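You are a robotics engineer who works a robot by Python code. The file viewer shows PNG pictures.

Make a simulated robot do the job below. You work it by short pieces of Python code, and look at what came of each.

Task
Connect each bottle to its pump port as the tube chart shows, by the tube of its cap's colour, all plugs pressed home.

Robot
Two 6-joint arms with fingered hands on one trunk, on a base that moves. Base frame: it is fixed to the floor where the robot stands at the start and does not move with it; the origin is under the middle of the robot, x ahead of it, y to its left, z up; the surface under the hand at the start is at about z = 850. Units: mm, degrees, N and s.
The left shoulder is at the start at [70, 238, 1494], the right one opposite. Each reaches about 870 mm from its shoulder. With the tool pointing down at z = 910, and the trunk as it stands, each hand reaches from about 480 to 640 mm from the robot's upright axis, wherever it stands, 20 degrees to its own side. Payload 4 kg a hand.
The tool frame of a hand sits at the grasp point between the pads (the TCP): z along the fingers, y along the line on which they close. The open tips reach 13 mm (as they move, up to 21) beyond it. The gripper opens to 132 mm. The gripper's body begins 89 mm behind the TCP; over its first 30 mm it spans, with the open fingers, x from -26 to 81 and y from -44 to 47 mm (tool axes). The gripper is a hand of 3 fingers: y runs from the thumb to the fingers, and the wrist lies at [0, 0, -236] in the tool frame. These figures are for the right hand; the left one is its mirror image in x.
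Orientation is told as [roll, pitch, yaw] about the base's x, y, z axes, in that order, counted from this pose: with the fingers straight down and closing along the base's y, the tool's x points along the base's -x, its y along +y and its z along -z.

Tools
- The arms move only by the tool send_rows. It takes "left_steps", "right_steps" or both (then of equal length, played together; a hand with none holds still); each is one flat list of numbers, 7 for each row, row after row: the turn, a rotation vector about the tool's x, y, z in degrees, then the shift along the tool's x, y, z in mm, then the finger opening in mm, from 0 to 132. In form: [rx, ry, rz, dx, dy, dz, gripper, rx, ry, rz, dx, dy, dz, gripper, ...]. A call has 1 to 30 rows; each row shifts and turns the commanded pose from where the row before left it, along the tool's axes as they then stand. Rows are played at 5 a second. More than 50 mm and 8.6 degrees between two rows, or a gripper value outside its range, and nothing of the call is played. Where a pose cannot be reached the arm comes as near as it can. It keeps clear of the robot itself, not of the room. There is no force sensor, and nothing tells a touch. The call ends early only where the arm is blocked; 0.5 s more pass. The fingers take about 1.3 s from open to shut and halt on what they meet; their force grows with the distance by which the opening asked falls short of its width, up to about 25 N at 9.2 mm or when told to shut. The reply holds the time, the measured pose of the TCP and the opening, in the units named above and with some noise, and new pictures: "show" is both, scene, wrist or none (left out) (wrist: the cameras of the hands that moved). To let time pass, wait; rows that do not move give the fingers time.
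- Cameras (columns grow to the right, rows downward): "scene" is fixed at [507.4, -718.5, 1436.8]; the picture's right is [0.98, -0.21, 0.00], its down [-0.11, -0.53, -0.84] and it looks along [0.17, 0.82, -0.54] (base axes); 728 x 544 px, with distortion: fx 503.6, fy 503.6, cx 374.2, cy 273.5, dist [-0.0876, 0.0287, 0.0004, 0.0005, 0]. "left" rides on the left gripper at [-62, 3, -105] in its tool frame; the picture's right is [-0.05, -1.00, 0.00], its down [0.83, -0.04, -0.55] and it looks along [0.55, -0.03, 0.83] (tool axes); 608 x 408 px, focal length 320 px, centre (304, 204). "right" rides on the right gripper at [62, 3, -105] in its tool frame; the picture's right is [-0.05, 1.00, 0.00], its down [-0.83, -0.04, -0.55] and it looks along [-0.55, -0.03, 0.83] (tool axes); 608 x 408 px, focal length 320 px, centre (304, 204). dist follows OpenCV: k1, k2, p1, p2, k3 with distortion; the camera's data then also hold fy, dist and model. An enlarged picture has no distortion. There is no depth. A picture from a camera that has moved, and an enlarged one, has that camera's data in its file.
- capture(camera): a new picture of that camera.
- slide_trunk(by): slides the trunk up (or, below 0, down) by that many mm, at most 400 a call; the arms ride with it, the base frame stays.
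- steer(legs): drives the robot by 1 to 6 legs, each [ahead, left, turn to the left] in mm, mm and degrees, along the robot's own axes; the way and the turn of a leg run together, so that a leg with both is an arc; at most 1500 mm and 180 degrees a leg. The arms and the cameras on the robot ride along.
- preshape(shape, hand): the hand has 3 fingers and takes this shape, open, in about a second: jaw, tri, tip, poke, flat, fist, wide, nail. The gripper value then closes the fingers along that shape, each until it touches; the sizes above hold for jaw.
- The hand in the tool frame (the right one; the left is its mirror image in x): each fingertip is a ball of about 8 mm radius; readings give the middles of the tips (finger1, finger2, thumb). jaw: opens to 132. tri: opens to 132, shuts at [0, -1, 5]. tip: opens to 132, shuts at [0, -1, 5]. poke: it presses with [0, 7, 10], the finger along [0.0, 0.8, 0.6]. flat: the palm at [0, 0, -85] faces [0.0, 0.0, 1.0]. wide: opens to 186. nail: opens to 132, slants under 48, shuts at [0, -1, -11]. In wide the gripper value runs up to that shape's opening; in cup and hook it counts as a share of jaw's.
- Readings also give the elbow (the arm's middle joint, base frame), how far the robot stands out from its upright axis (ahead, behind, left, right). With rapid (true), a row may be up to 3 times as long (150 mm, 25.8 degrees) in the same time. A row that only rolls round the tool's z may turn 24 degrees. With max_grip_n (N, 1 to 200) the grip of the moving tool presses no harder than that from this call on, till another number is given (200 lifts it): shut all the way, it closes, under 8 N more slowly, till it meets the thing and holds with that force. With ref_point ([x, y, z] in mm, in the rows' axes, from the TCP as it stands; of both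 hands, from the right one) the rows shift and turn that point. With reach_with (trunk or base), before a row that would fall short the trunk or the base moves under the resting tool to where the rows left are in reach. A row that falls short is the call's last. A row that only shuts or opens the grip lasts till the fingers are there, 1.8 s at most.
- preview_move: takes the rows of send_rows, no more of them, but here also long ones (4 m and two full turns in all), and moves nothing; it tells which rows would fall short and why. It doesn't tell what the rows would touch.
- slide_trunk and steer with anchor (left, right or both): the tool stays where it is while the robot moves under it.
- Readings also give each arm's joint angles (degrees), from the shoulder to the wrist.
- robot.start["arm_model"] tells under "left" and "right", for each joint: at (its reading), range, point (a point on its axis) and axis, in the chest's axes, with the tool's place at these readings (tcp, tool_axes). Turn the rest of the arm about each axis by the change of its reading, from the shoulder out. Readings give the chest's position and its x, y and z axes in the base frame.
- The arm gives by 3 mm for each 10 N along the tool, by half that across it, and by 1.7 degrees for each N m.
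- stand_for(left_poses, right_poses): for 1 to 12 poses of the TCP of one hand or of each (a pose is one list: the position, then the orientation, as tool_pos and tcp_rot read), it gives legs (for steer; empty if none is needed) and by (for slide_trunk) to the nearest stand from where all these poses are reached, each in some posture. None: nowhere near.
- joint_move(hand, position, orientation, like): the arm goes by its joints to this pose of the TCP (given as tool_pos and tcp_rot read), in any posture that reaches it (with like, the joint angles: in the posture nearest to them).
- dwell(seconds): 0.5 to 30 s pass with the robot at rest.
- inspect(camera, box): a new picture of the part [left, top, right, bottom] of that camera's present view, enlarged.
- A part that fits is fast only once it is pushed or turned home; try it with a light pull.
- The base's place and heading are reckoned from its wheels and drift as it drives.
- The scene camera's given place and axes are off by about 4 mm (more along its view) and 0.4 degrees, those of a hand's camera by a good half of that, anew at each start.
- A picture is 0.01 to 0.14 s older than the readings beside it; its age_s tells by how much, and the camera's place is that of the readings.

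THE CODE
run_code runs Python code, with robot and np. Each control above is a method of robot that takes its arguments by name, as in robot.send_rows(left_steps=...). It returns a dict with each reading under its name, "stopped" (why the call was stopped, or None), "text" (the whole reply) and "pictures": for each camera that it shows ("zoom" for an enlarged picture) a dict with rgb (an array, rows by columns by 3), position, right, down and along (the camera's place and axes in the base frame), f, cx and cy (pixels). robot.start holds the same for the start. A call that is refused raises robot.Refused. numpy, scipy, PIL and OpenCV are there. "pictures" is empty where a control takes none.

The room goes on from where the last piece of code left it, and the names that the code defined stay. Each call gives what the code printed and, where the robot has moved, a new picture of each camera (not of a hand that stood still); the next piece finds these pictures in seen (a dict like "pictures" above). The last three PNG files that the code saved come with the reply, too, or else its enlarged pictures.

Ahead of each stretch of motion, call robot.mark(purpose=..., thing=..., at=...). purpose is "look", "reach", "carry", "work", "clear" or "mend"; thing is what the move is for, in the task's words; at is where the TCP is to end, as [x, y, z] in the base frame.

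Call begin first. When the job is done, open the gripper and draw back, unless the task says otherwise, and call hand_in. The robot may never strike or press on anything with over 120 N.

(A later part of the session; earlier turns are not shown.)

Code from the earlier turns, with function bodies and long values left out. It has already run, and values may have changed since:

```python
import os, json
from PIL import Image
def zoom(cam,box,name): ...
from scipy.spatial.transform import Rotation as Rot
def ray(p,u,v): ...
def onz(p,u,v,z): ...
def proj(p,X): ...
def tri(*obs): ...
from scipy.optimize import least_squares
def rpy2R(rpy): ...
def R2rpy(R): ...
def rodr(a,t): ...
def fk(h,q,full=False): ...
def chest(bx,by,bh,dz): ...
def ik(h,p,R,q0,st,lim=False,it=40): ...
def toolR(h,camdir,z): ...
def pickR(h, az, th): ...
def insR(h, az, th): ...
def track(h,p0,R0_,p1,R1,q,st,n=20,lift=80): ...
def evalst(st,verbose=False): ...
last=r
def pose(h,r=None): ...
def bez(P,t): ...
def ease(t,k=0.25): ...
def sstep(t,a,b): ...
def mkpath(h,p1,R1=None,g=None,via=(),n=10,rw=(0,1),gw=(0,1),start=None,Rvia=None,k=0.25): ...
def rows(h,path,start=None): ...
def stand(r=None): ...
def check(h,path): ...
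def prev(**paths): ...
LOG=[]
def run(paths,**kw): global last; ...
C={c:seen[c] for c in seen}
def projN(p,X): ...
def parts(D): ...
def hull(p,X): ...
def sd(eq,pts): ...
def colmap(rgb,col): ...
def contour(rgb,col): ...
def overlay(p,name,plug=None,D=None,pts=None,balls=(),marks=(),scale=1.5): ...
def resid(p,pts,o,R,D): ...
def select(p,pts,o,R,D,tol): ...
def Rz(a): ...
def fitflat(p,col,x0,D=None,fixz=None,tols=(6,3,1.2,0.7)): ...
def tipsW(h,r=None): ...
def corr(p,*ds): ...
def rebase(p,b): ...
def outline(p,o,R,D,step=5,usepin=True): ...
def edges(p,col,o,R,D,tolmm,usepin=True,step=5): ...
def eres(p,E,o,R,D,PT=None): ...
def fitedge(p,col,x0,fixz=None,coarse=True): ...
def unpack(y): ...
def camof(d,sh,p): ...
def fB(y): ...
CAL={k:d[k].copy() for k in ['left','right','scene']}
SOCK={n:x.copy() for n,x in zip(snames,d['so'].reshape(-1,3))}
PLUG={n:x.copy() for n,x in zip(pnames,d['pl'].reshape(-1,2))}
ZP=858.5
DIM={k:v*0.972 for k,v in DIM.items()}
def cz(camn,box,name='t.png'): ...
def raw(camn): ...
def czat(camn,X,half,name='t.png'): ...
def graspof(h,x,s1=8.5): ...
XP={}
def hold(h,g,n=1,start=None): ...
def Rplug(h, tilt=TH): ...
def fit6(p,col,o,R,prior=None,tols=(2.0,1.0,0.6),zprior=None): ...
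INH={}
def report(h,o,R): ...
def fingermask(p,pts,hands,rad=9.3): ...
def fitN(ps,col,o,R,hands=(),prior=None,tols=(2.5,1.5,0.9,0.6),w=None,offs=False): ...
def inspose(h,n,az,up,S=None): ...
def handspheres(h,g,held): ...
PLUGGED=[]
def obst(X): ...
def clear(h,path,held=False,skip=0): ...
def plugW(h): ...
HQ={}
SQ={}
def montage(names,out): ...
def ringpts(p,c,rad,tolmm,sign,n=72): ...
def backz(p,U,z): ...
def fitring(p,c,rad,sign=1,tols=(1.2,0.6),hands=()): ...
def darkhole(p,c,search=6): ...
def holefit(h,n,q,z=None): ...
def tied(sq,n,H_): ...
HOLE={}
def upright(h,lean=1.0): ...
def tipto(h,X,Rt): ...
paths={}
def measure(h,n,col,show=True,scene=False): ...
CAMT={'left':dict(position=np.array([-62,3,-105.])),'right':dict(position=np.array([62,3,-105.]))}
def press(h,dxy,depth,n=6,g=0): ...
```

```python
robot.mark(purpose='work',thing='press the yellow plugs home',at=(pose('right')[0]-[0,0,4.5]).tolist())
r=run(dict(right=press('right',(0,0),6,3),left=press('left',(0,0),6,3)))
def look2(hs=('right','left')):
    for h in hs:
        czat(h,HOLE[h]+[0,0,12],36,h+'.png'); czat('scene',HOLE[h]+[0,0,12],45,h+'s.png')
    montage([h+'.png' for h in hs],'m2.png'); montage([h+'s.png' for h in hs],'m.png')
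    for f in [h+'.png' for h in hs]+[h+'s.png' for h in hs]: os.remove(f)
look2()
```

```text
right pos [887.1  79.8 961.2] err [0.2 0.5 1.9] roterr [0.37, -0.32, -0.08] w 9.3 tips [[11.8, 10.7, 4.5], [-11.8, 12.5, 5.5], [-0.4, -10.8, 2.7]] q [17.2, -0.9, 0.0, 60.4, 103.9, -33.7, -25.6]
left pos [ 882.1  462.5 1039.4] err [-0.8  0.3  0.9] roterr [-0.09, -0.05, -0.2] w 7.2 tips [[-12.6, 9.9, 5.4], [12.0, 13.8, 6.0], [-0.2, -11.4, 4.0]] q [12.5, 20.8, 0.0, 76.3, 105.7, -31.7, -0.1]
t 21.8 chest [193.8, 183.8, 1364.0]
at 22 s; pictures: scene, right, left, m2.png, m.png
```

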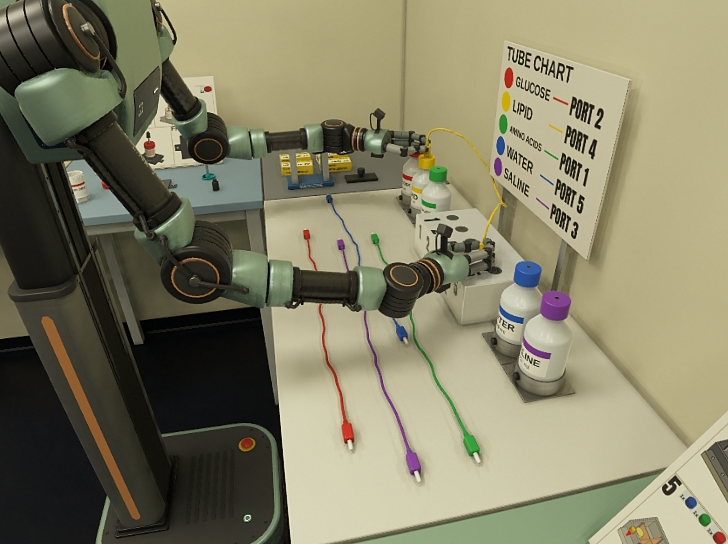

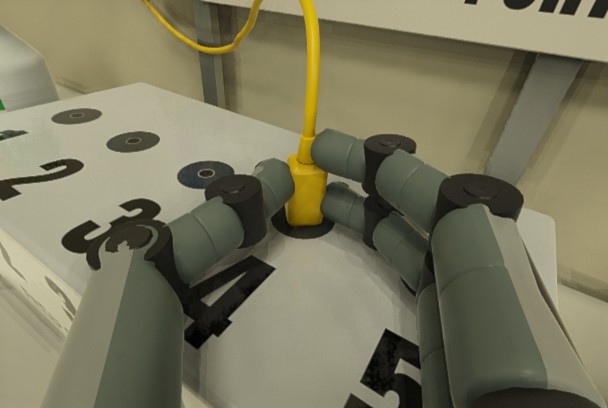

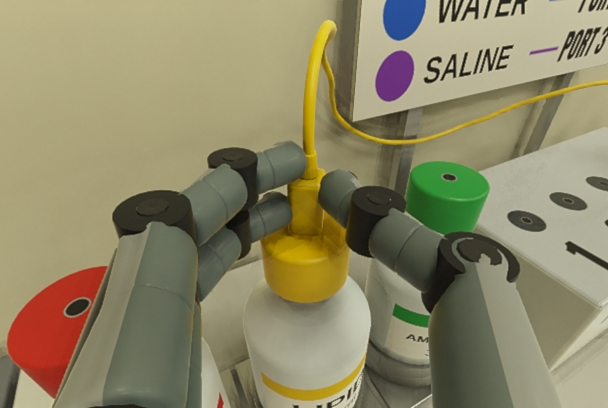

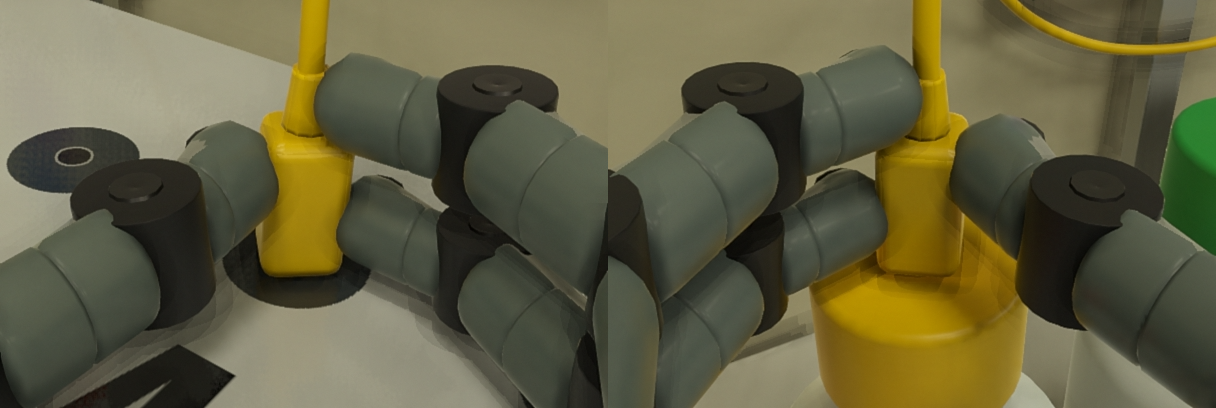

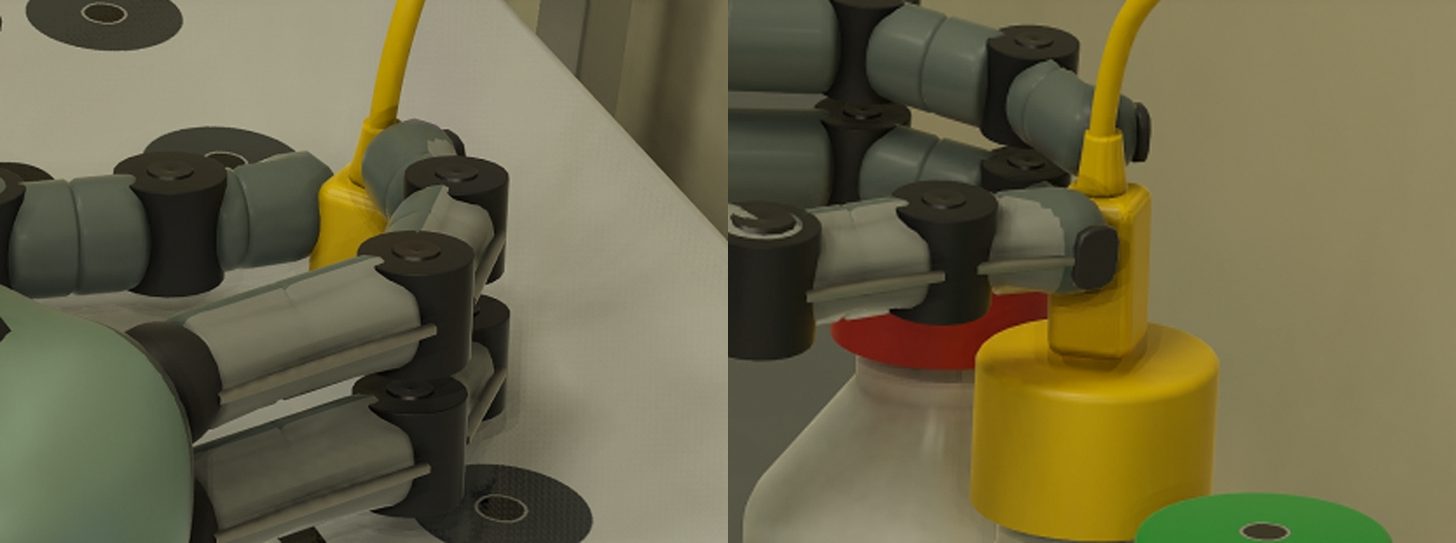

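```python
def seated(n,col,az,cams,name,hands=('left','right')):
    # plug assumed upright over the hole: fit its height (and turn) in the given pictures
    hd=np.array([np.cos(np.radians(az)),np.sin(np.radians(az)),0]); Rp=np.c_[[0,0,-1.],np.cross(hd,[0,0,1.]),-hd]
    o,R,E,rms=fitN([c for c in cams],col,SOCK[n]+[0,0,0.8],Rp,hands,tols=(2,1.2,.7),prior=[4,.15,.15,10,1,1])
    print(n,'front above socket',o-SOCK[n],'rms %.2f'%rms,len(E[0]))
    overlay(cams[0],name,(o,R),pts=E[0][:,1:],marks=[SOCK[n]]); return o,R
sq=czat('scene',SOCK['yellow']+[0,0,12],36)
seated('yellow','yellow',-22,[sq],'a.png')
q=czat('right',HOLE['right']+[0,0,8],30)
o,R=plugW('right'); o,R,E,rms=fitN([q],'yellow',o,R,['right'],tols=(2,1.2,.8,.6),prior=[1.5,1.5,0.15,2,0.7,3])
c,rad,N,_=fitring(q,[o[0],o[1],940.7],14,1,(2,1,.6),['right']); print(o,c,rad,N)
H_=q['position']+(c-q['position'])*13.97/rad; print('front-hole',o-H_)
overlay(q,'b.png',(o,R),marks=[H_])
```

```text
yellow front above socket [-0.24  0.09  0.36] rms 0.18 55
[894.92  80.81 940.68] [893.66  80.15 940.7 ] 12.987897360758625 37
front-hole [-5.73 -3.38  6.44]
at 22 s; pictures: a.png, t.png, b.png
```

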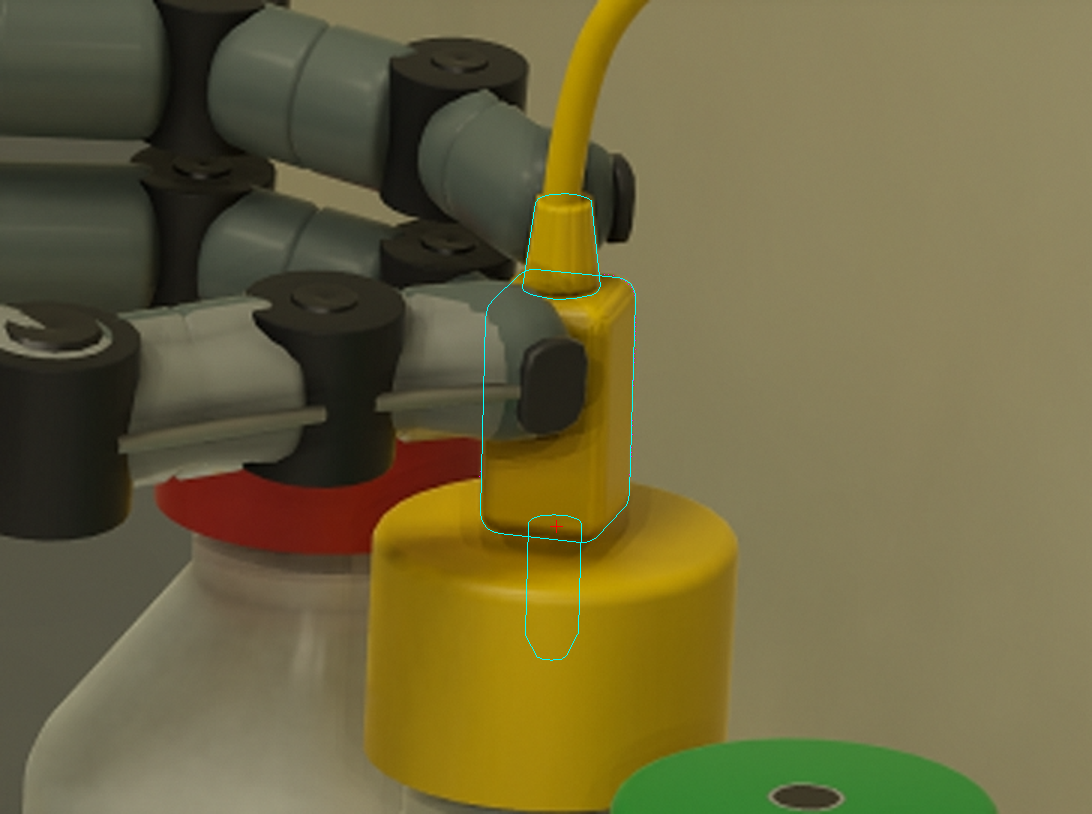

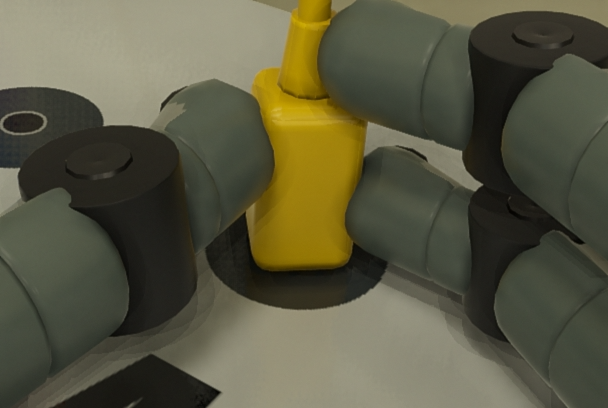

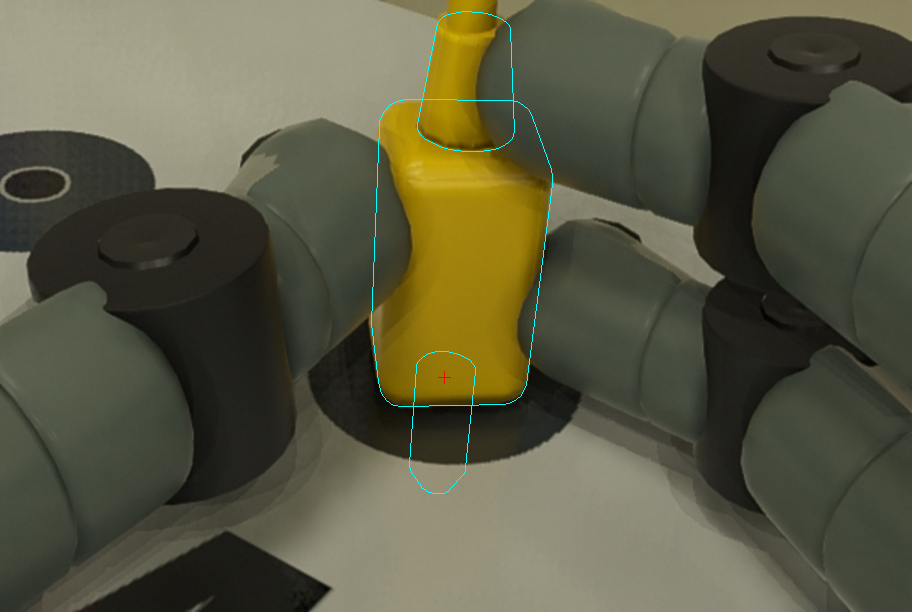

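```python
def zseq(h,zs,g=0):
    p,R=pose(h); return [(p+[0,0,z],R,g) for z in zs]
robot.mark(purpose='work',thing='check the yellow plugs with a light pull',at=(pose('right')[0]+[0,0,1]).tolist())
z0={h:pose(h)[0][2] for h in HOLE}
r=run(dict(right=zseq('right',[-1.5,-1.5,2,7,10.5,11.5]),left=zseq('left',[-2.5,-2.5,1.5,6.5,10,11])))
print({h:pose(h)[0][2]-z0[h] for h in HOLE})
look2()
sq=czat('scene',SOCK['yellow']+[0,0,12],36)
seated('yellow','yellow',-22,[sq],'a.png')
```

```text
right pos [888.6  79.9 961.9] err [  1.5   0.1 -10.8] roterr [-0.25, 0.88, -0.06] w 9.4 tips [[11.8, 10.7, 4.5], [-11.8, 12.5, 5.5], [-0.4, -10.8, 2.7]] q [16.2, -0.9, 0.0, 63.1, 100.2, -33.2, -21.5]
left pos [ 882.3  462.  1039. ] err [  0.2  -0.5 -11.4] roterr [0.19, 0.97, 0.04] w 7.2 tips [[-12.6, 9.9, 5.4], [12.0, 13.8, 6.0], [-0.2, -11.4, 4.0]] q [11.8, 21.3, 0.0, 78.4, 102.7, -31.3, 3.9]
t 23.2 chest [198.2, 183.6, 1363.7]
{'right': np.float64(0.6999999999999318), 'left': np.float64(-0.40000000000009095)}
yellow front above socket [-0.02  0.01 -0.06] rms 0.13 54
at 23 s; pictures: scene, right, left, m.png, t.png, a.png
```

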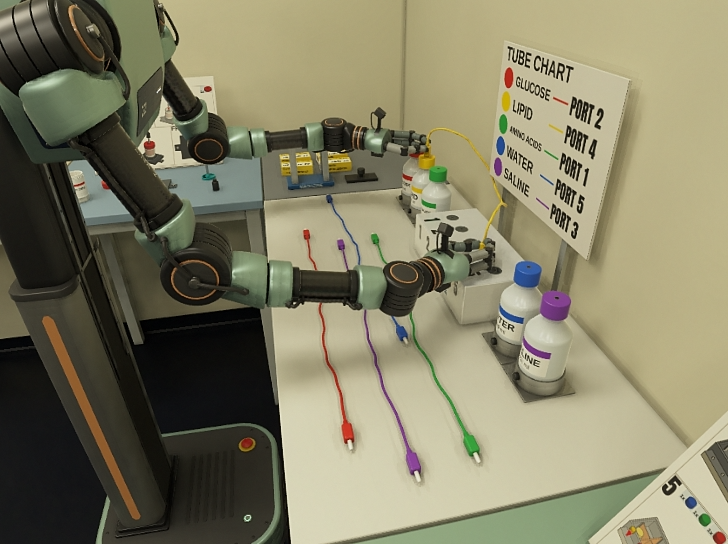

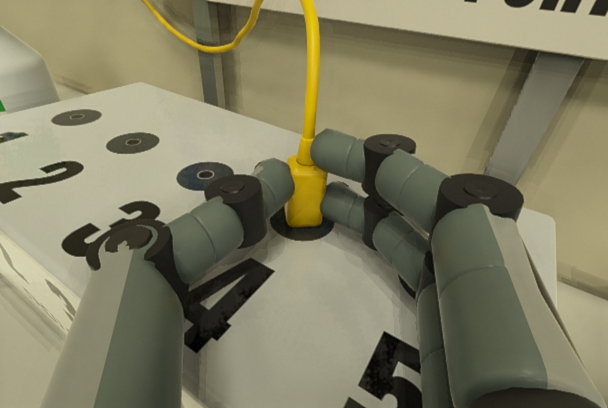

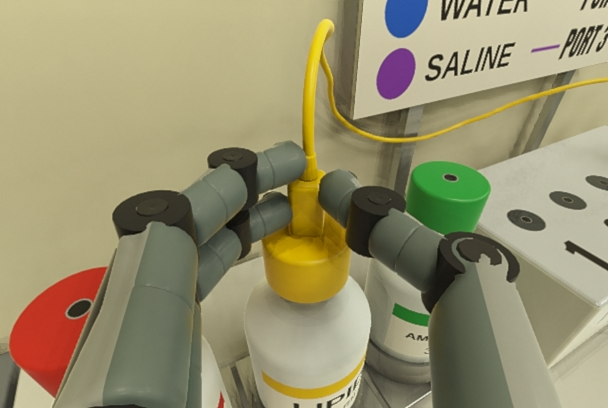

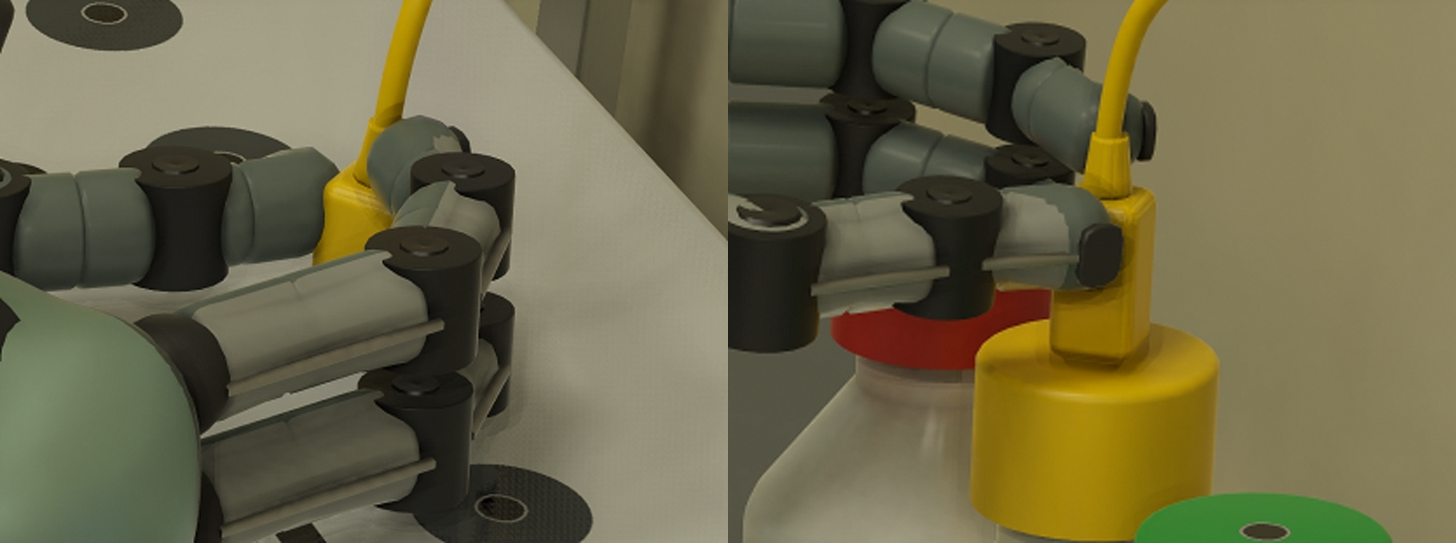

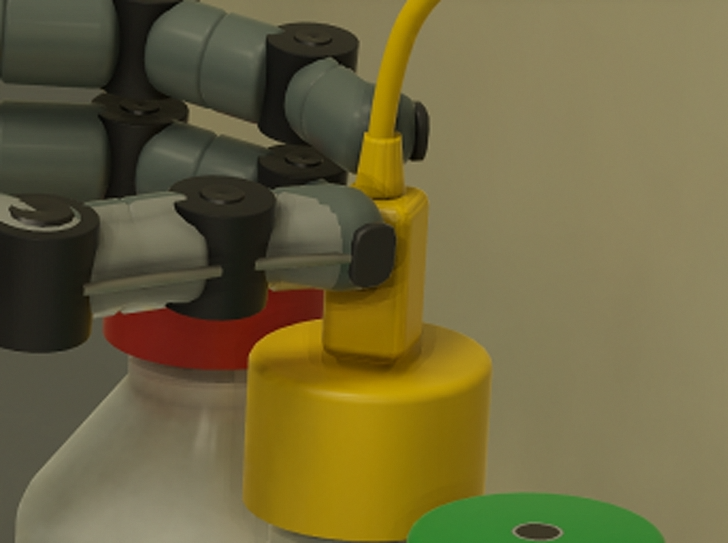

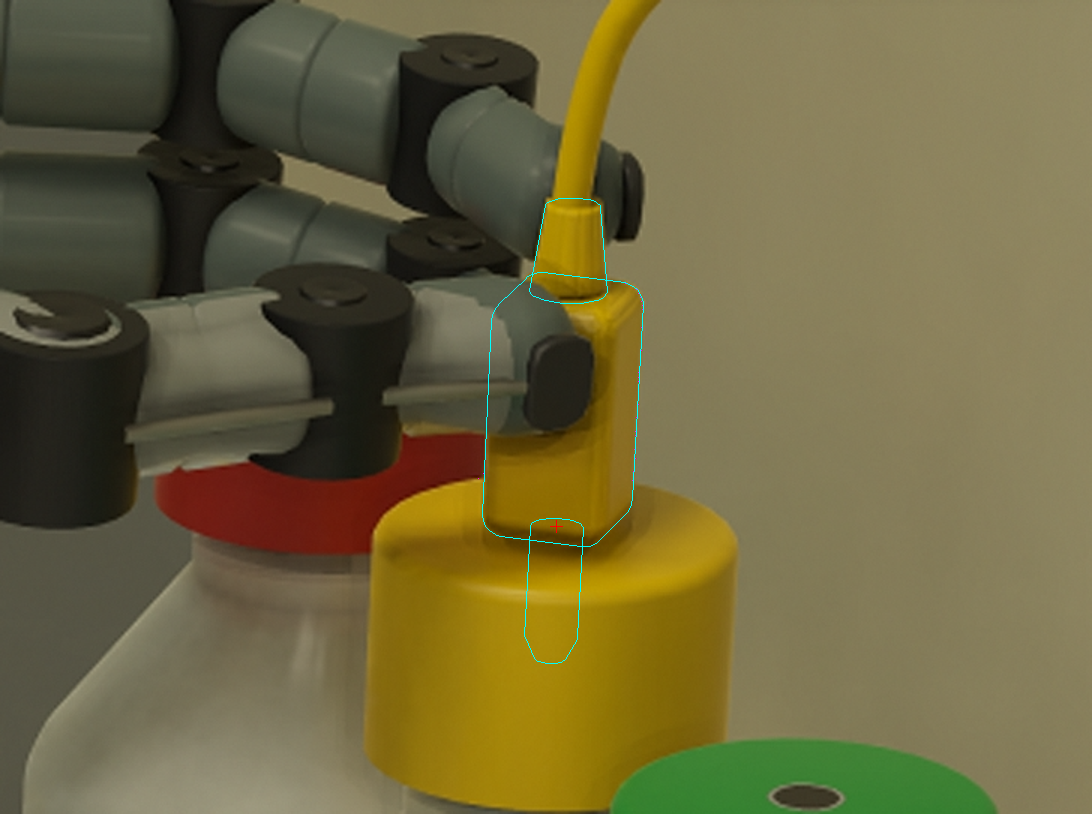

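```python
def camintool(c,r_,h):
    p,R=pose(h,r_); return R.T@(c['position']-p),R.T@np.c_[c['right'],c['down'],c['along']]
RC={'right':Rot.from_matrix([[-0.0503,-0.8302,-0.5551],[0.9987,-0.042,-0.0275],[-0.0004,-0.5559,0.8313]]).as_matrix()}
RC['left']=np.diag([-1,1,1])@RC['right']@np.diag([-1,1,1])
PC={'right':np.array([61.8,3,-105.]),'left':np.array([-61.8,3,-105.])}
def toolfromcam(h,q):   # q: corrected picture -> tool pose in the same frame
    Rq=np.c_[q['right'],q['down'],q['along']]; Rn=Rq@Rot.from_rotvec(np.radians(CAL[h][3:6])).as_matrix().T
    pn=q['position']-Rn@CAL[h][:3]; Rt=Rn@RC[h].T
    return pn-Rt@PC[h],Rt
for h in ('left','right'):
    for nm,c,r_ in [('start',robot.start['pictures'][h],robot.start),('C',C[h],LOG[0]),('now',seen[h],last),('cap',robot.capture(camera=h)['pictures'][h],last)]:
        p,Rt=toolfromcam(h,corr(c,CAL[h])); p2,R2=pose(h,r_)
        print(h,nm,'reading-cam (tool axes)',Rt.T@(p2-p),np.degrees(Rot.from_matrix(Rt.T@R2).as_rotvec()),'camera',c['position'])
```

```text
left start reading-cam (tool axes) [-1.11  1.28 -1.19] [-0.11  0.19  0.18] camera [ 592.   325.5 1195.8]
left C reading-cam (tool axes) [ 0.81  1.57 -0.28] [-0.09  0.07  0.09] camera [768.2 274.4 996.5]
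left now reading-cam (tool axes) [ 1.32  0.87 -0.15] [0.1  0.04 0.11] camera [ 791.7  506.4 1108.3]
left cap reading-cam (tool axes) [ 1.32  0.87 -0.15] [0.1  0.04 0.11] camera [ 791.7  506.4 1108.3]
right start reading-cam (tool axes) [ 0.2  -0.09  0.1 ] [-0.  0.  0.] camera [ 573.8 -116.9 1308. ]
right C reading-cam (tool axes) [-0.86  0.96 -0.59] [-0.19 -0.14 -0.07] camera [ 777.4 -185.2  996.9]
right now reading-cam (tool axes) [-0.65  0.51  0.21] [-0.15 -0.14 -0.18] camera [ 800.9   28.2 1029.8]
right cap reading-cam (tool axes) [-0.65  0.51  0.21] [-0.15 -0.14 -0.18] camera [ 800.9   28.2 1029.8]
at 23 s; pictures: none, as the robot has not moved
```

```python
TOFF={'left':np.array([0.8,1.5,-0.3]),'right':np.array([-0.8,0.9,-0.5])}
def sync(hs=('left','right')):
    global last
    last=dict(last)
    for h in hs:
        p,Rt=toolfromcam(h,raw(h)); last[h+'_tool_pos']=p+Rt@TOFF[h]; last[h+'_tcp_rot']=R2rpy(Rt)
_obst=obst
def obst(X):
    o=_obst(X)
    for n in PLUGGED:
        c=SOCK[n]; q=np.c_[np.linalg.norm(X[:,:2]-c[:2],axis=1)-4,np.abs(X[:,2]-c[2]-70)-30]; o['tube%s'%n]=np.linalg.norm(np.maximum(q,0),axis=1)+np.minimum(q.max(1),0)
    return o
PLUGGED+=[4,'yellow']
def hoverof(h,col,up=24,key=None,yaw=None):
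    key=key or col+('n' if h=='right' else 'f'); yaw=yaw if yaw is not None else (-89.5 if h=='right' else 90.5)
    x=np.r_[PLUG[key]+Rz(yaw)[:2,0]*11.7,ZP,yaw]; p,R=graspof(h,x,9.0); XP[h]=x
    return p+[0,0,up],R
def leave(h,T,via2,n=20,back=130,up=35,rw=(0.22,0.97),g=26,off=(0,0,0)):
    p,R=pose(h); hd=R[:,2].copy(); hd[2]=0; hd/=np.linalg.norm(hd)
    return hold(h,g,1)+mkpath(h,T[0]-off,T[1],g,via=[p-hd*back+[0,0,up]]+list(via2),n=n,rw=rw,start=(p,R,g))
sync()
TR=hoverof('right','green'); TL=hoverof('left','green')
pr=leave('right',TR,[[735,-270,1000]],off=np.array([0,0,1.7])); pl=leave('left',TL,[[730,345,1000]],up=15,off=np.array([0,0,2.8]))
clear('right',pr,skip=4); clear('left',pl,skip=4); prev(left=pl,right=pr)
```

```text
right clear {'table': (22.5, 20), 'pump': (12.4, 4), 'blue': (33.7, 7), 'plug4': (31.2, 4)}
left clear {'table': (21.4, 20), 'pump': (33.9, 20), 'yellow': (15.3, 4), 'red': (21.9, 4), 'plugyellow': (19.9, 4), 'tubeyellow': (25.9, 4)}
left q [  23.06  -14.61   77.23  -19.71 -101.21    2.79] margin 8.4 err 0.000 dq 12 minpitch 28 maxrot 8.3 maxstep 20.5
right q [ 27.47  24.55  66.19  15.75 -94.57 -10.94] margin 19.6 err 0.000 dq 11 minpitch 33 maxrot 8.1 maxstep 29.2
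left hand would fall short: row 18, 19, 20 (row 18: the arm would meet the robot's body; short by 6.0 mm and 3.0 degrees; no clear posture reaches the last pose from here; it does with the base -71.0 mm ahead and -71.0 to the left; it does with the tool turned by [0.0, 15.0, 2.0] degrees about the base axes; with reach_with the robot looks for a place from which the rows are in reach)
left fingertips at the last pose, as now bent (base frame): [[745.0, 327.0, 883.0], [749.0, 351.0, 885.0], [724.0, 339.0, 885.0]]
right fingertips at the last pose, as now bent (base frame): [[749.0, -266.0, 886.0], [751.0, -290.0, 887.0], [727.0, -278.0, 889.0]]
at 23 s; pictures: scene
```

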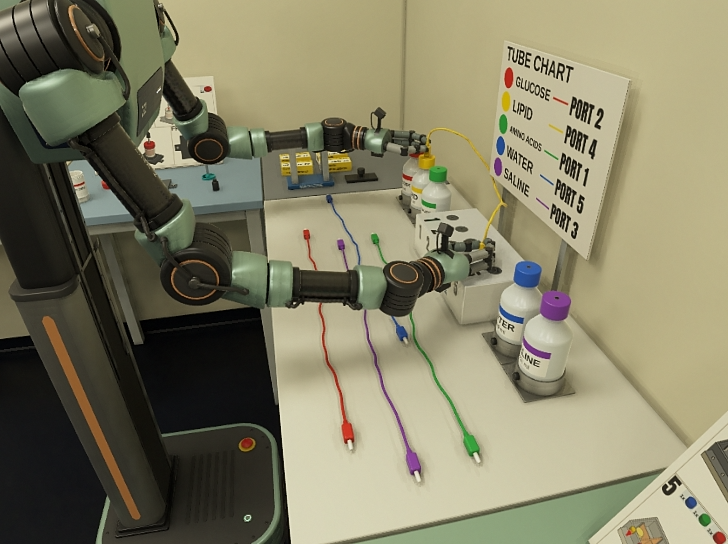

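```python
def okq(h,q):
    c,Rc=chest(*stand()); p,R=fk(h,q); t=robot.preview_move(**{h+'_steps':rows(h,[(c+Rc@p,Rc@R,26)])})['text']
    return t.startswith('every row'),t
for h,wr in [('left',[85,-45,5]),('right',[85,-45,0])]:
  for pitch in ([-5,5,15,25,35,45] if h=='left' else [15,30]):
    lo,hi=-23,5
    for _ in range(5):
        m=(lo+hi)/2
        ok,t=okq(h,[pitch,m,85-pitch,*wr])
        if ok: hi=m
        else: lo=m; tt_=t
    print(h,pitch,hi,tt_[:110])
```

```text
left -5 -9.875 left hand would fall short: row 1 (row 1: the arm would meet the robot's body; short by 8.0 mm and 1.0 degrees
left 5 -9.0 left hand would fall short: row 1 (row 1: the arm would meet the robot's body; short by 3.0 mm and 0.0 degrees
left 15 -9.0 left hand would fall short: row 1 (row 1: the arm would meet the robot's body; short by 5.0 mm and 0.0 degrees
left 25 -11.625 left hand would fall short: row 1 (row 1: the arm would meet the robot's body; short by 13.0 mm and 1.0 degree
left 35 -15.125 left hand would fall short: row 1 (row 1: the arm would meet the robot's body; short by 31.0 mm and 3.0 degree
left 45 -17.75 left hand would fall short: row 1 (row 1: the arm would meet the robot's body; short by 56.0 mm and 5.0 degree
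right 15 -9.0 right hand would fall short: row 1 (row 1: the arm would meet the robot's body; short by 9.0 mm and 1.0 degree
right 30 -13.375 right hand would fall short: row 1 (row 1: the arm would meet the robot's body; short by 26.0 mm and 3.0 degre
at 23 s; pictures: scene
```

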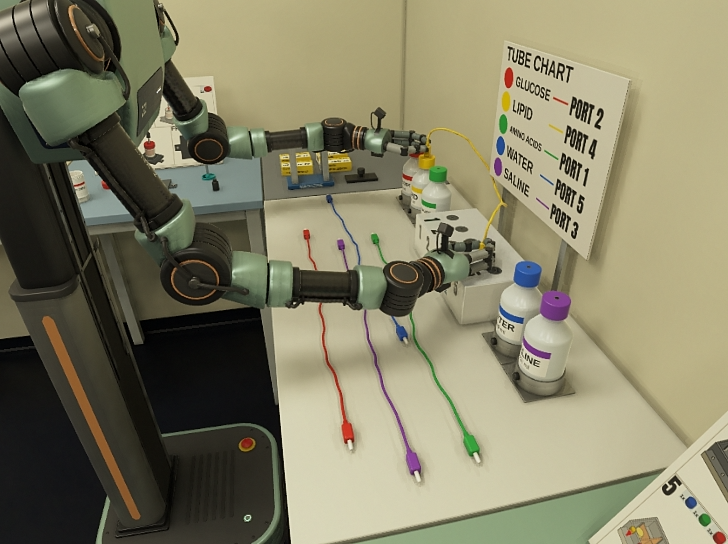

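```python
q=raw('right'); p,Rt=pose('right')
def onx(q,u,v,x):
    o,dd=ray(q,u,v); o=Rt.T@(o-p); dd=Rt.T@dd; return o+dd*(x-o[0])/dd[0]
print('shut hubs',onx(q,388,143,22.3),onx(q,480,186,23),onx(q,232,186,10.5),onx(q,127,237,11.5))
q=corr(C['right'],CAL['right']); p,Rt=pose('right',LOG[0])
print('open hubs',onx(q,417,141,22.3),onx(q,509,189,23),onx(q,201,190,10.5),onx(q,97,243,11.5))
def rollmin(pitch): return np.interp(pitch,[-5,17,25,30,35,45,60],[-9.5,-8.8,-11.3,-13.0,-14.8,-17.3,-20])
def score(h,p,R,st,q0,ins):
    q,e,m=ik(h,p,R,q0,st,it=25)
    if e>1e-3: return -50,q
    s=min(m.min(),(q[2]-18)/2,q[1]-rollmin(q[0]))
    if ins: s=min(s,(abs(q[4])-15)/1.5)
    return s,q
def pickscore(col,st):
    out=[]
    for h in ('right','left'):
        p,R=hoverof(h,col,0); s,q=score(h,p,R,st,[30,10,70,0,-90,0],False); s2,q2=score(h,p+[0,0,45],R,st,q,False); out.append(min(s,s2+1))
    return min(out)
def insscore(h,n,azs,st):
    best=(-99,None,None)
    for az in azs:
        a=az if h=='right' else -az; R=insR(h,a,4); p=SOCK[n]+[0,0,21]-R[:,2]*7
        s,q=score(h,p,R,st,[20,0,65,60,-30,20],True)
        if s>0: s=min(s,score(h,p+[0,0,35],R,st,q,True)[0])
        if s>best[0]+0.5: best=(s,az,q)
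    return best
TASK={'green':[('right',1,[35,42,50]),('left','green',[25,32])],'blue':[('left',5,[15,20]),('right','blue',[25,35])],'purple':[('left',3,[25,35,45]),('right','purple',[20,30,40])],'red':[('right',2,[15,20]),('left','red',[20,30,40])]}
ys=[-120,-80,-40,0,40,80,120,160,200,240,280,320,360]
print('y',ys)
for x,dz in [(196,-130),(150,-130),(150,-190),(110,-190),(196,-190)]:
    print('x',x,'dz',dz)
    for col in TASK:
        print('  ',col.ljust(6),'pick',[int(pickscore(col,(x,y,0,dz))) for y in ys],' ins',[int(min(insscore(h,n,a,(x,y,0,dz))[0] for h,n,a in TASK[col])) for y in ys])
```

```text
shut hubs [ 22.3   26.56 -16.41] [ 23.    40.74 -43.67] [ 10.5  -21.52 -17.28] [ 11.5  -43.23 -42.32]
open hubs [ 22.3   35.18 -15.83] [ 23.    46.14 -45.39] [ 10.5  -30.98 -18.91] [ 11.5  -49.76 -44.32]
y [-120, -80, -40, 0, 40, 80, 120, 160, 200, 240, 280, 320, 360]
x 196 dz -130
   green  pick [-2, 2, 7, 9, 9, 9, 4, 0, -5, -10, -14, -16, -50]  ins [-50, -50, -50, -50, -50, -10, -1, 0, 0, 3, 6, 0, -4]
   blue   pick [-50, -25, -24, -22, -19, -15, -9, -4, 1, 6, 4, 3, 4]  ins [-8, -3, -1, -6, -10, -14, -16, -17, -50, -50, -50, -50, -50]
   purple pick [-8, 0, 3, 3, 3, 3, -1, -9, -16, -23, -28, -33, -36]  ins [5, 11, 15, 16, 14, 9, 5, 0, -1, -3, -5, -9, -50]
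   red    pick [-33, -24, -13, -2, 1, 2, 1, 2, -8, -19, -29, -38, -45]  ins [-50, -50, -50, -50, -16, -17, -16, -13, -9, -5, 0, 2, 3]
x 150 dz -130
   green  pick [3, 6, 11, 14, 14, 13, 8, 4, 0, -3, -50, -50, -50]  ins [-50, -50, -50, -50, -50, -50, -50, -50, 0, 4, 7, 2, -1]
   blue   pick [-50, -50, -15, -13, -11, -7, -3, 0, 5, 9, 7, 6, 5]  ins [-3, 0, 0, -2, -5, -7, -50, -50, -50, -50, -50, -50, -50]
   purple pick [-5, 0, 6, 6, 6, 6, 0, -6, -12, -17, -22, -25, -27]  ins [9, 9, 11, 13, 11, 7, 3, 0, -3, -5, -50, -50, -50]
   red    pick [-25, -17, -9, 0, 2, 2, 2, 2, -4, -13, -21, -28, -34]  ins [-50, -50, -50, -50, -50, -50, -7, -7, -4, -1, 0, 2, 3]
x 150 dz -190
   green  pick [2, 5, 5, 5, 4, 4, 4, 3, 0, -4, -7, -50, -50]  ins [-50, -50, -50, -50, -50, -8, -1, 0, 3, 6, 7, 2, -2]
   blue   pick [-50, -18, -17, -15, -12, -9, -5, 0, 1, 0, -2, -3, -3]  ins [-5, 0, -1, -5, -9, -12, -14, -15, -50, -50, -50, -50, -50]
   purple pick [-7, -2, -3, -3, -3, -3, -2, -7, -14, -20, -25, -28, -31]  ins [8, 14, 16, 15, 16, 12, 7, 3, 0, -1, -3, -8, -50]
   red    pick [-31, -22, -12, -6, -8, -7, -8, -7, -7, -17, -27, -35, -42]  ins [-50, -50, -50, -50, -14, -15, -14, -11, -8, -4, 0, 2, 3]
x 110 dz -190
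   green  pick [6, 9, 11, 11, 10, 10, 10, 7, 3, -50, -50, -50, -50]  ins [-50, -50, -50, -50, -50, -50, -50, 0, 0, 6, 8, 5, 1]
   blue   pick [-50, -50, -50, -8, -6, -3, 0, 4, 4, 2, 1, 0, 0]  ins [0, 1, 0, -2, -3, -5, -7, -50, -50, -50, -50, -50, -50]
   purple pick [-2, 0, 0, 0, 0, 0, 0, -3, -8, -12, -16, -19, -50]  ins [11, 10, 12, 13, 13, 10, 6, 2, 0, -2, -50, -50, -50]
   red    pick [-24, -16, -8, -5, -6, -5, -6, -5, -4, -13, -20, -27, -33]  ins [-50, -50, -50, -50, -50, -50, -7, -5, -3, -1, 0, 1, 3]
x 196 dz -190
   green  pick [-3, 1, 0, 0, 0, 0, 0, -1, -6, -11, -15, -19, -21]  ins [-50, -50, -50, -50, -10, -9, -7, -4, -1, 1, 5, 0, -7]
   blue   pick [-28, -29, -28, -25, -21, -17, -11, -5, -2, -2, -5, -6, -6]  ins [-11, -5, -3, -9, -13, -18, -21, -24, -24, -21, -50, -50, -50]
   purple pick [-11, -4, -6, -6, -6, -6, -4, -12, -20, -28, -34, -39, -42]  ins [5, 11, 17, 19, 14, 9, 3, 0, -4, -7, -10, -12, -13]
   red    pick [-44, -31, -18, -6, -9, -8, -9, -8, -12, -25, -38, -50, -61]  ins [-50, -50, -50, -23, -24, -23, -20, -16, -12, -7, -1, 3, 4]
at 23 s; pictures: none, as the robot has not moved
```

```python
def handspheres(h,g,held):
    s=1 if h=='right' else -1; e=(max(g,10)-10)/16; out=[]
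    for x,sg in [(12,1),(-12,1),(0,-1)]:
        pts=np.array([[x,sg*(13+9*e),5],[x,sg*(25.5+9*e),-17],[x,sg*(42+6*e),-44],[x,sg*30,-92]])
        for a,b,r_ in zip(pts[:-1],pts[1:],(8.5,9.5,10.5)):
            out+=[(a+(b-a)*t,r_) for t in np.linspace(0,1,6)]
    out+=[(np.array([0,y,z]),28) for y in (-18,0,18) for z in (-112,-140)]+[(np.array([0,0,z]),38) for z in (-175,-205)]+[(np.array([0,0,-236]),48)]
    out+=[(np.array([s*72,3,-115]),22),(np.array([-s*35,0,-125]),16)]
    if held: o,R=INH[h]; out+=[(o+R[:,0]*13,3),(o-R[:,0]*8,8)]
    return np.array([a for a,b in out]),np.array([b for a,b in out])
def steerto(x,y):
    global last
    b=last['robot x, y, heading']; v=Rz(-b[2])@[x-b[0],y-b[1],0]
    r=robot.steer(legs=[[float(v[0]),float(v[1]),0]]); last=r; LOG.append(r); print('stopped',r['stopped'],'base',r['robot x, y, heading'],r['left_tool_pos'],r['right_tool_pos']); return r
sh=np.array([196.2-150,183.7-150,0])
TR=hoverof('right','green',32); TL=hoverof('left','green',32)
pr=leave('right',TR,[[765,-230,1000]],off=np.array([0,0,1.7])-sh,rw=(0.2,1)); pl=leave('left',TL,[[750,390,1000]],up=15,off=np.array([0,0,2.8])-sh,rw=(0.2,1))
clear('right',pr,skip=4); clear('left',pl,skip=4); prev(left=pl,right=pr)
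```

```text
right clear {'table': (30.5, 20), 'pump': (11.9, 4), 'purple': (34.7, 20), 'plug4': (27.7, 4)}
left clear {'table': (29.4, 20), 'green': (20.1, 20), 'yellow': (13.8, 4), 'red': (22.9, 4), 'plugyellow': (17.9, 4), 'tubeyellow': (24.0, 4)}
left q [ 32.17  -8.68  65.93 -13.42 -98.91   3.36] margin 14.3 err 0.000 dq 10 minpitch 29 maxrot 7.8 maxstep 18.1
right q [ 36.99  18.17  55.31   8.48 -92.6  -11.28] margin 21.6 err 0.000 dq 10 minpitch 33 maxrot 7.6 maxstep 26.2
every row is in reach
left fingertips at the last pose, as now bent (base frame): [[791.0, 361.0, 892.0], [795.0, 385.0, 893.0], [770.0, 372.0, 894.0]]
right fingertips at the last pose, as now bent (base frame): [[795.0, -233.0, 894.0], [798.0, -257.0, 895.0], [773.0, -245.0, 896.0]]
at 23 s; pictures: scene
```

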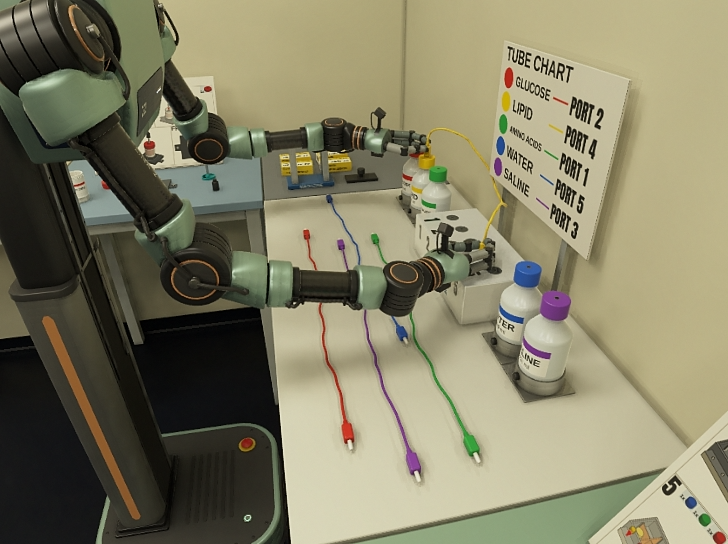

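```python
def backoff(h,g=26,back=45,up=8):
    p,R=pose(h); hd=R[:,2].copy(); hd[2]=0; hd/=np.linalg.norm(hd)
    return hold(h,g,1)+mkpath(h,p-hd*back+[0,0,up],R,g,n=4,start=(p,R,g))
pr=backoff('right'); pl=backoff('left')
robot.mark(purpose='clear',thing='yellow plugs',at=pr[-1][0].tolist())
r=run(dict(left=pl,right=pr)); sync()
def onward(h,T,via2,n=16,back=70,up=30,rw=(0,1),g=26):
    p,R=pose(h); hd=R[:,2].copy(); hd[2]=0; hd/=np.linalg.norm(hd)
    return mkpath(h,T[0],T[1],g,via=[p-hd*back+[0,0,up]]+list(via2),n=n,rw=rw)
pr=onward('right',(TR[0]+sh,TR[1]),[[765,-230,1000]]); pl=onward('left',(TL[0]+sh,TL[1]),[[750,390,1000]],up=10)
clear('right',pr); clear('left',pl); prev(left=pl,right=pr)
czat('scene',SOCK[4]+[0,0,12],40,'a.png'); czat('right',SOCK[4]+[0,0,12],40,'b.png'); czat('left',SOCK['yellow']+[0,0,12],40,'c.png')
```

```text
left pos [ 843.3  481.7 1051.3] err [ 0.93 -1.31  3.74] roterr [0.09, -0.28, -0.02] w 26.2 tips [[-12.9, 20.8, 5.2], [11.4, 20.6, 4.9], [0.3, -22.1, 4.6]] q [4.0, 27.7, 0.0, 87.2, 108.3, -28.6, 5.2]
right pos [850.4  54.7 971.4] err [-0.04 -0.03  1.57] roterr [-0.32, -0.1, -0.25] w 27.2 tips [[12.4, 21.0, 5.1], [-12.3, 21.0, 5.1], [0.0, -22.9, 4.4]] q [8.2, 2.2, 0.0, 75.1, 96.8, -33.5, -14.0]
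t 25.2 chest [197.6, 182.9, 1364.3]
right clear {'table': (32.2, 15), 'pump': (12.6, 0), 'purple': (34.7, 15), 'plug4': (34.7, 0)}
left clear {'table': (32.2, 15), 'green': (20.1, 15), 'yellow': (33.6, 0), 'red': (33.8, 0)}
left q [ 32.17  -8.71  66.31 -13.47 -99.29   3.28] margin 14.3 err 0.000 dq 10 minpitch 29 maxrot 7.8 maxstep 20.1
right q [ 36.95  18.21  55.55   8.52 -92.82 -11.26] margin 20.1 err 0.000 dq 12 minpitch 34 maxrot 7.6 maxstep 29.5
every row is in reach
left fingertips at the last pose, as now bent (base frame): [[801.0, 361.0, 891.0], [801.0, 385.0, 894.0], [758.0, 373.0, 893.0]]
right fingertips at the last pose, as now bent (base frame): [[805.0, -233.0, 894.0], [805.0, -257.0, 896.0], [761.0, -245.0, 896.0]]
at 25 s; pictures: scene, right, left, a.png, b.png, c.png
```

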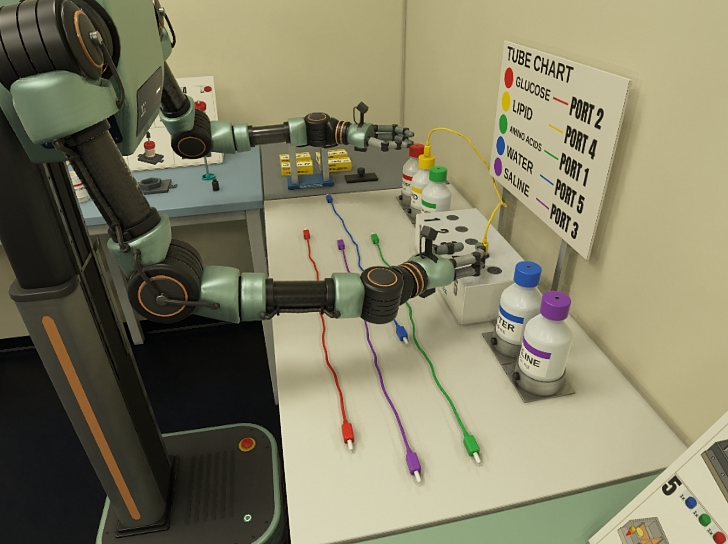

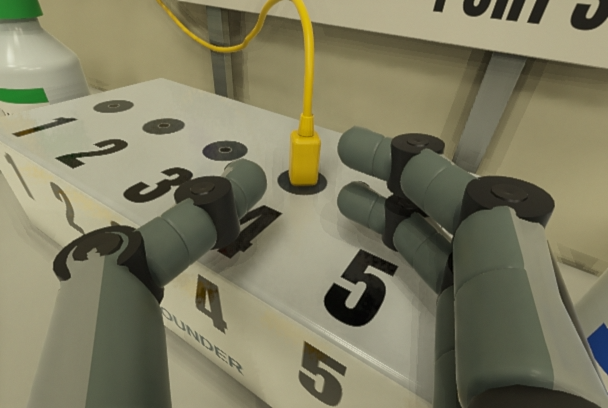

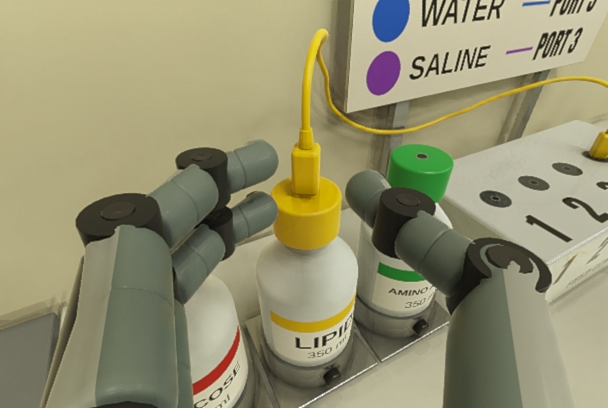

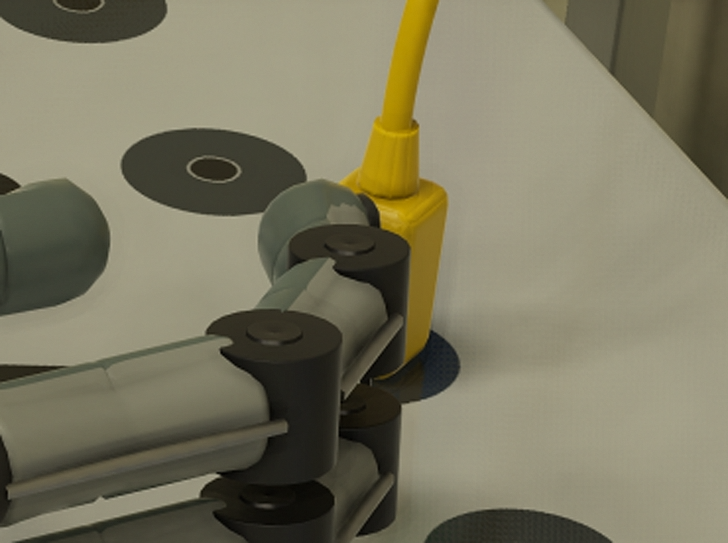

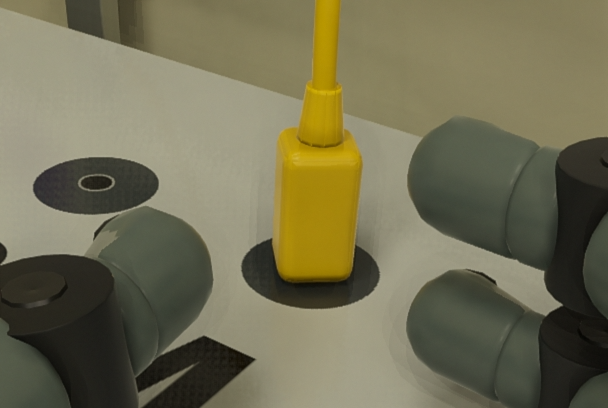

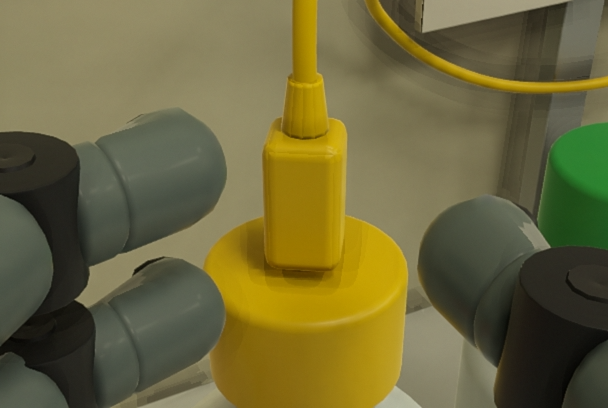

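```python
robot.mark(purpose='reach',thing='green tube plugs',at=TR[0].tolist())
r=run(dict(left=pl,right=pr))
r=steerto(150,150); sync()
def findplug(h,col,x0,name=None):
    x0=np.array(x0,float); q=czat(h,x0[:3]-Rz(x0[3])[:,0]*12,34)
    allp=contour(q['rgb'],col); allp=allp[fingermask(q,allp,[h])]; mm=np.linalg.norm(x0[:3]-q['position'])/q['f']; x=x0.copy()
    for tol in (8,4,2,1):
        pts=select(q,allp,x[:3],Rz(x[3]),DIM,tol)[::3]
        x=least_squares(lambda y: np.r_[resid(q,pts,y[:3],Rz(y[3]),DIM)*mm,(y[2]-ZP)*5],x,loss='soft_l1',f_scale=tol/4).x
    PT=parts(DIM); res=[]
    for wz in (0.3,5):
        for tol in (1.0,0.6):
            E=edges(q,col,x[:3],Rz(x[3]),DIM,tol,step=4); E=E[fingermask(q,E[:,1:],[h])]
            s=least_squares(lambda y: np.r_[eres(q,E,y[:3],Rz(y[3]),DIM,PT),(y[2]-ZP)*wz],x,loss='soft_l1',f_scale=0.15); x=s.x
        res.append(x.copy())
    print(h,col,'free z',res[0],'fixed z',res[1],'N',len(E),'rms %.2f'%np.sqrt(np.mean(s.fun**2)))
    overlay(q,name or h+'.png',(x[:3],Rz(x[3])),pts=E[:,1:],balls=[(t,8.3) for t in tipsW(h)])
    return res
FP={h:findplug(h,'green',XP[h]) for h in ('right','left')}
montage(['right.png','left.png'],'m2.png'); os.remove('right.png'); os.remove('left.png'); os.remove('t.png')
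```

```text
left pos [781.1 372.8 896. ] err [ 2.19  1.5  -1.97] roterr [0.2, -0.2, 0.28] w 26.2 tips [[-12.9, 20.8, 5.2], [11.4, 20.6, 4.9], [0.3, -22.1, 4.6]] q [32.5, -8.7, 0.0, 66.3, -13.6, -99.1, 3.4]
right pos [ 785.  -245.2  899.5] err [-0.26 -0.04  1.53] roterr [-0.2, -0.1, -0.29] w 27.2 tips [[12.4, 21.0, 5.1], [-12.3, 21.0, 5.1], [0.0, -22.9, 4.4]] q [36.5, 18.3, 0.0, 57.3, 8.6, -93.7, -10.6]
t 29.6 chest [199.8, 182.0, 1365.2]
stopped None base [150.0, 146.7, -0.0] [734.7, 337.6, 897.8] [737.7, -281.5, 900.3]
right green free z [ 740.43 -298.63  858.84  -89.66] fixed z [ 740.43 -298.79  858.51  -89.66] N 153 rms 0.16
left green free z [734.62 358.47 857.9   90.8 ] fixed z [734.65 358.08 858.49  90.78] N 148 rms 0.19
at 31 s; pictures: scene, right, left, m2.png
```

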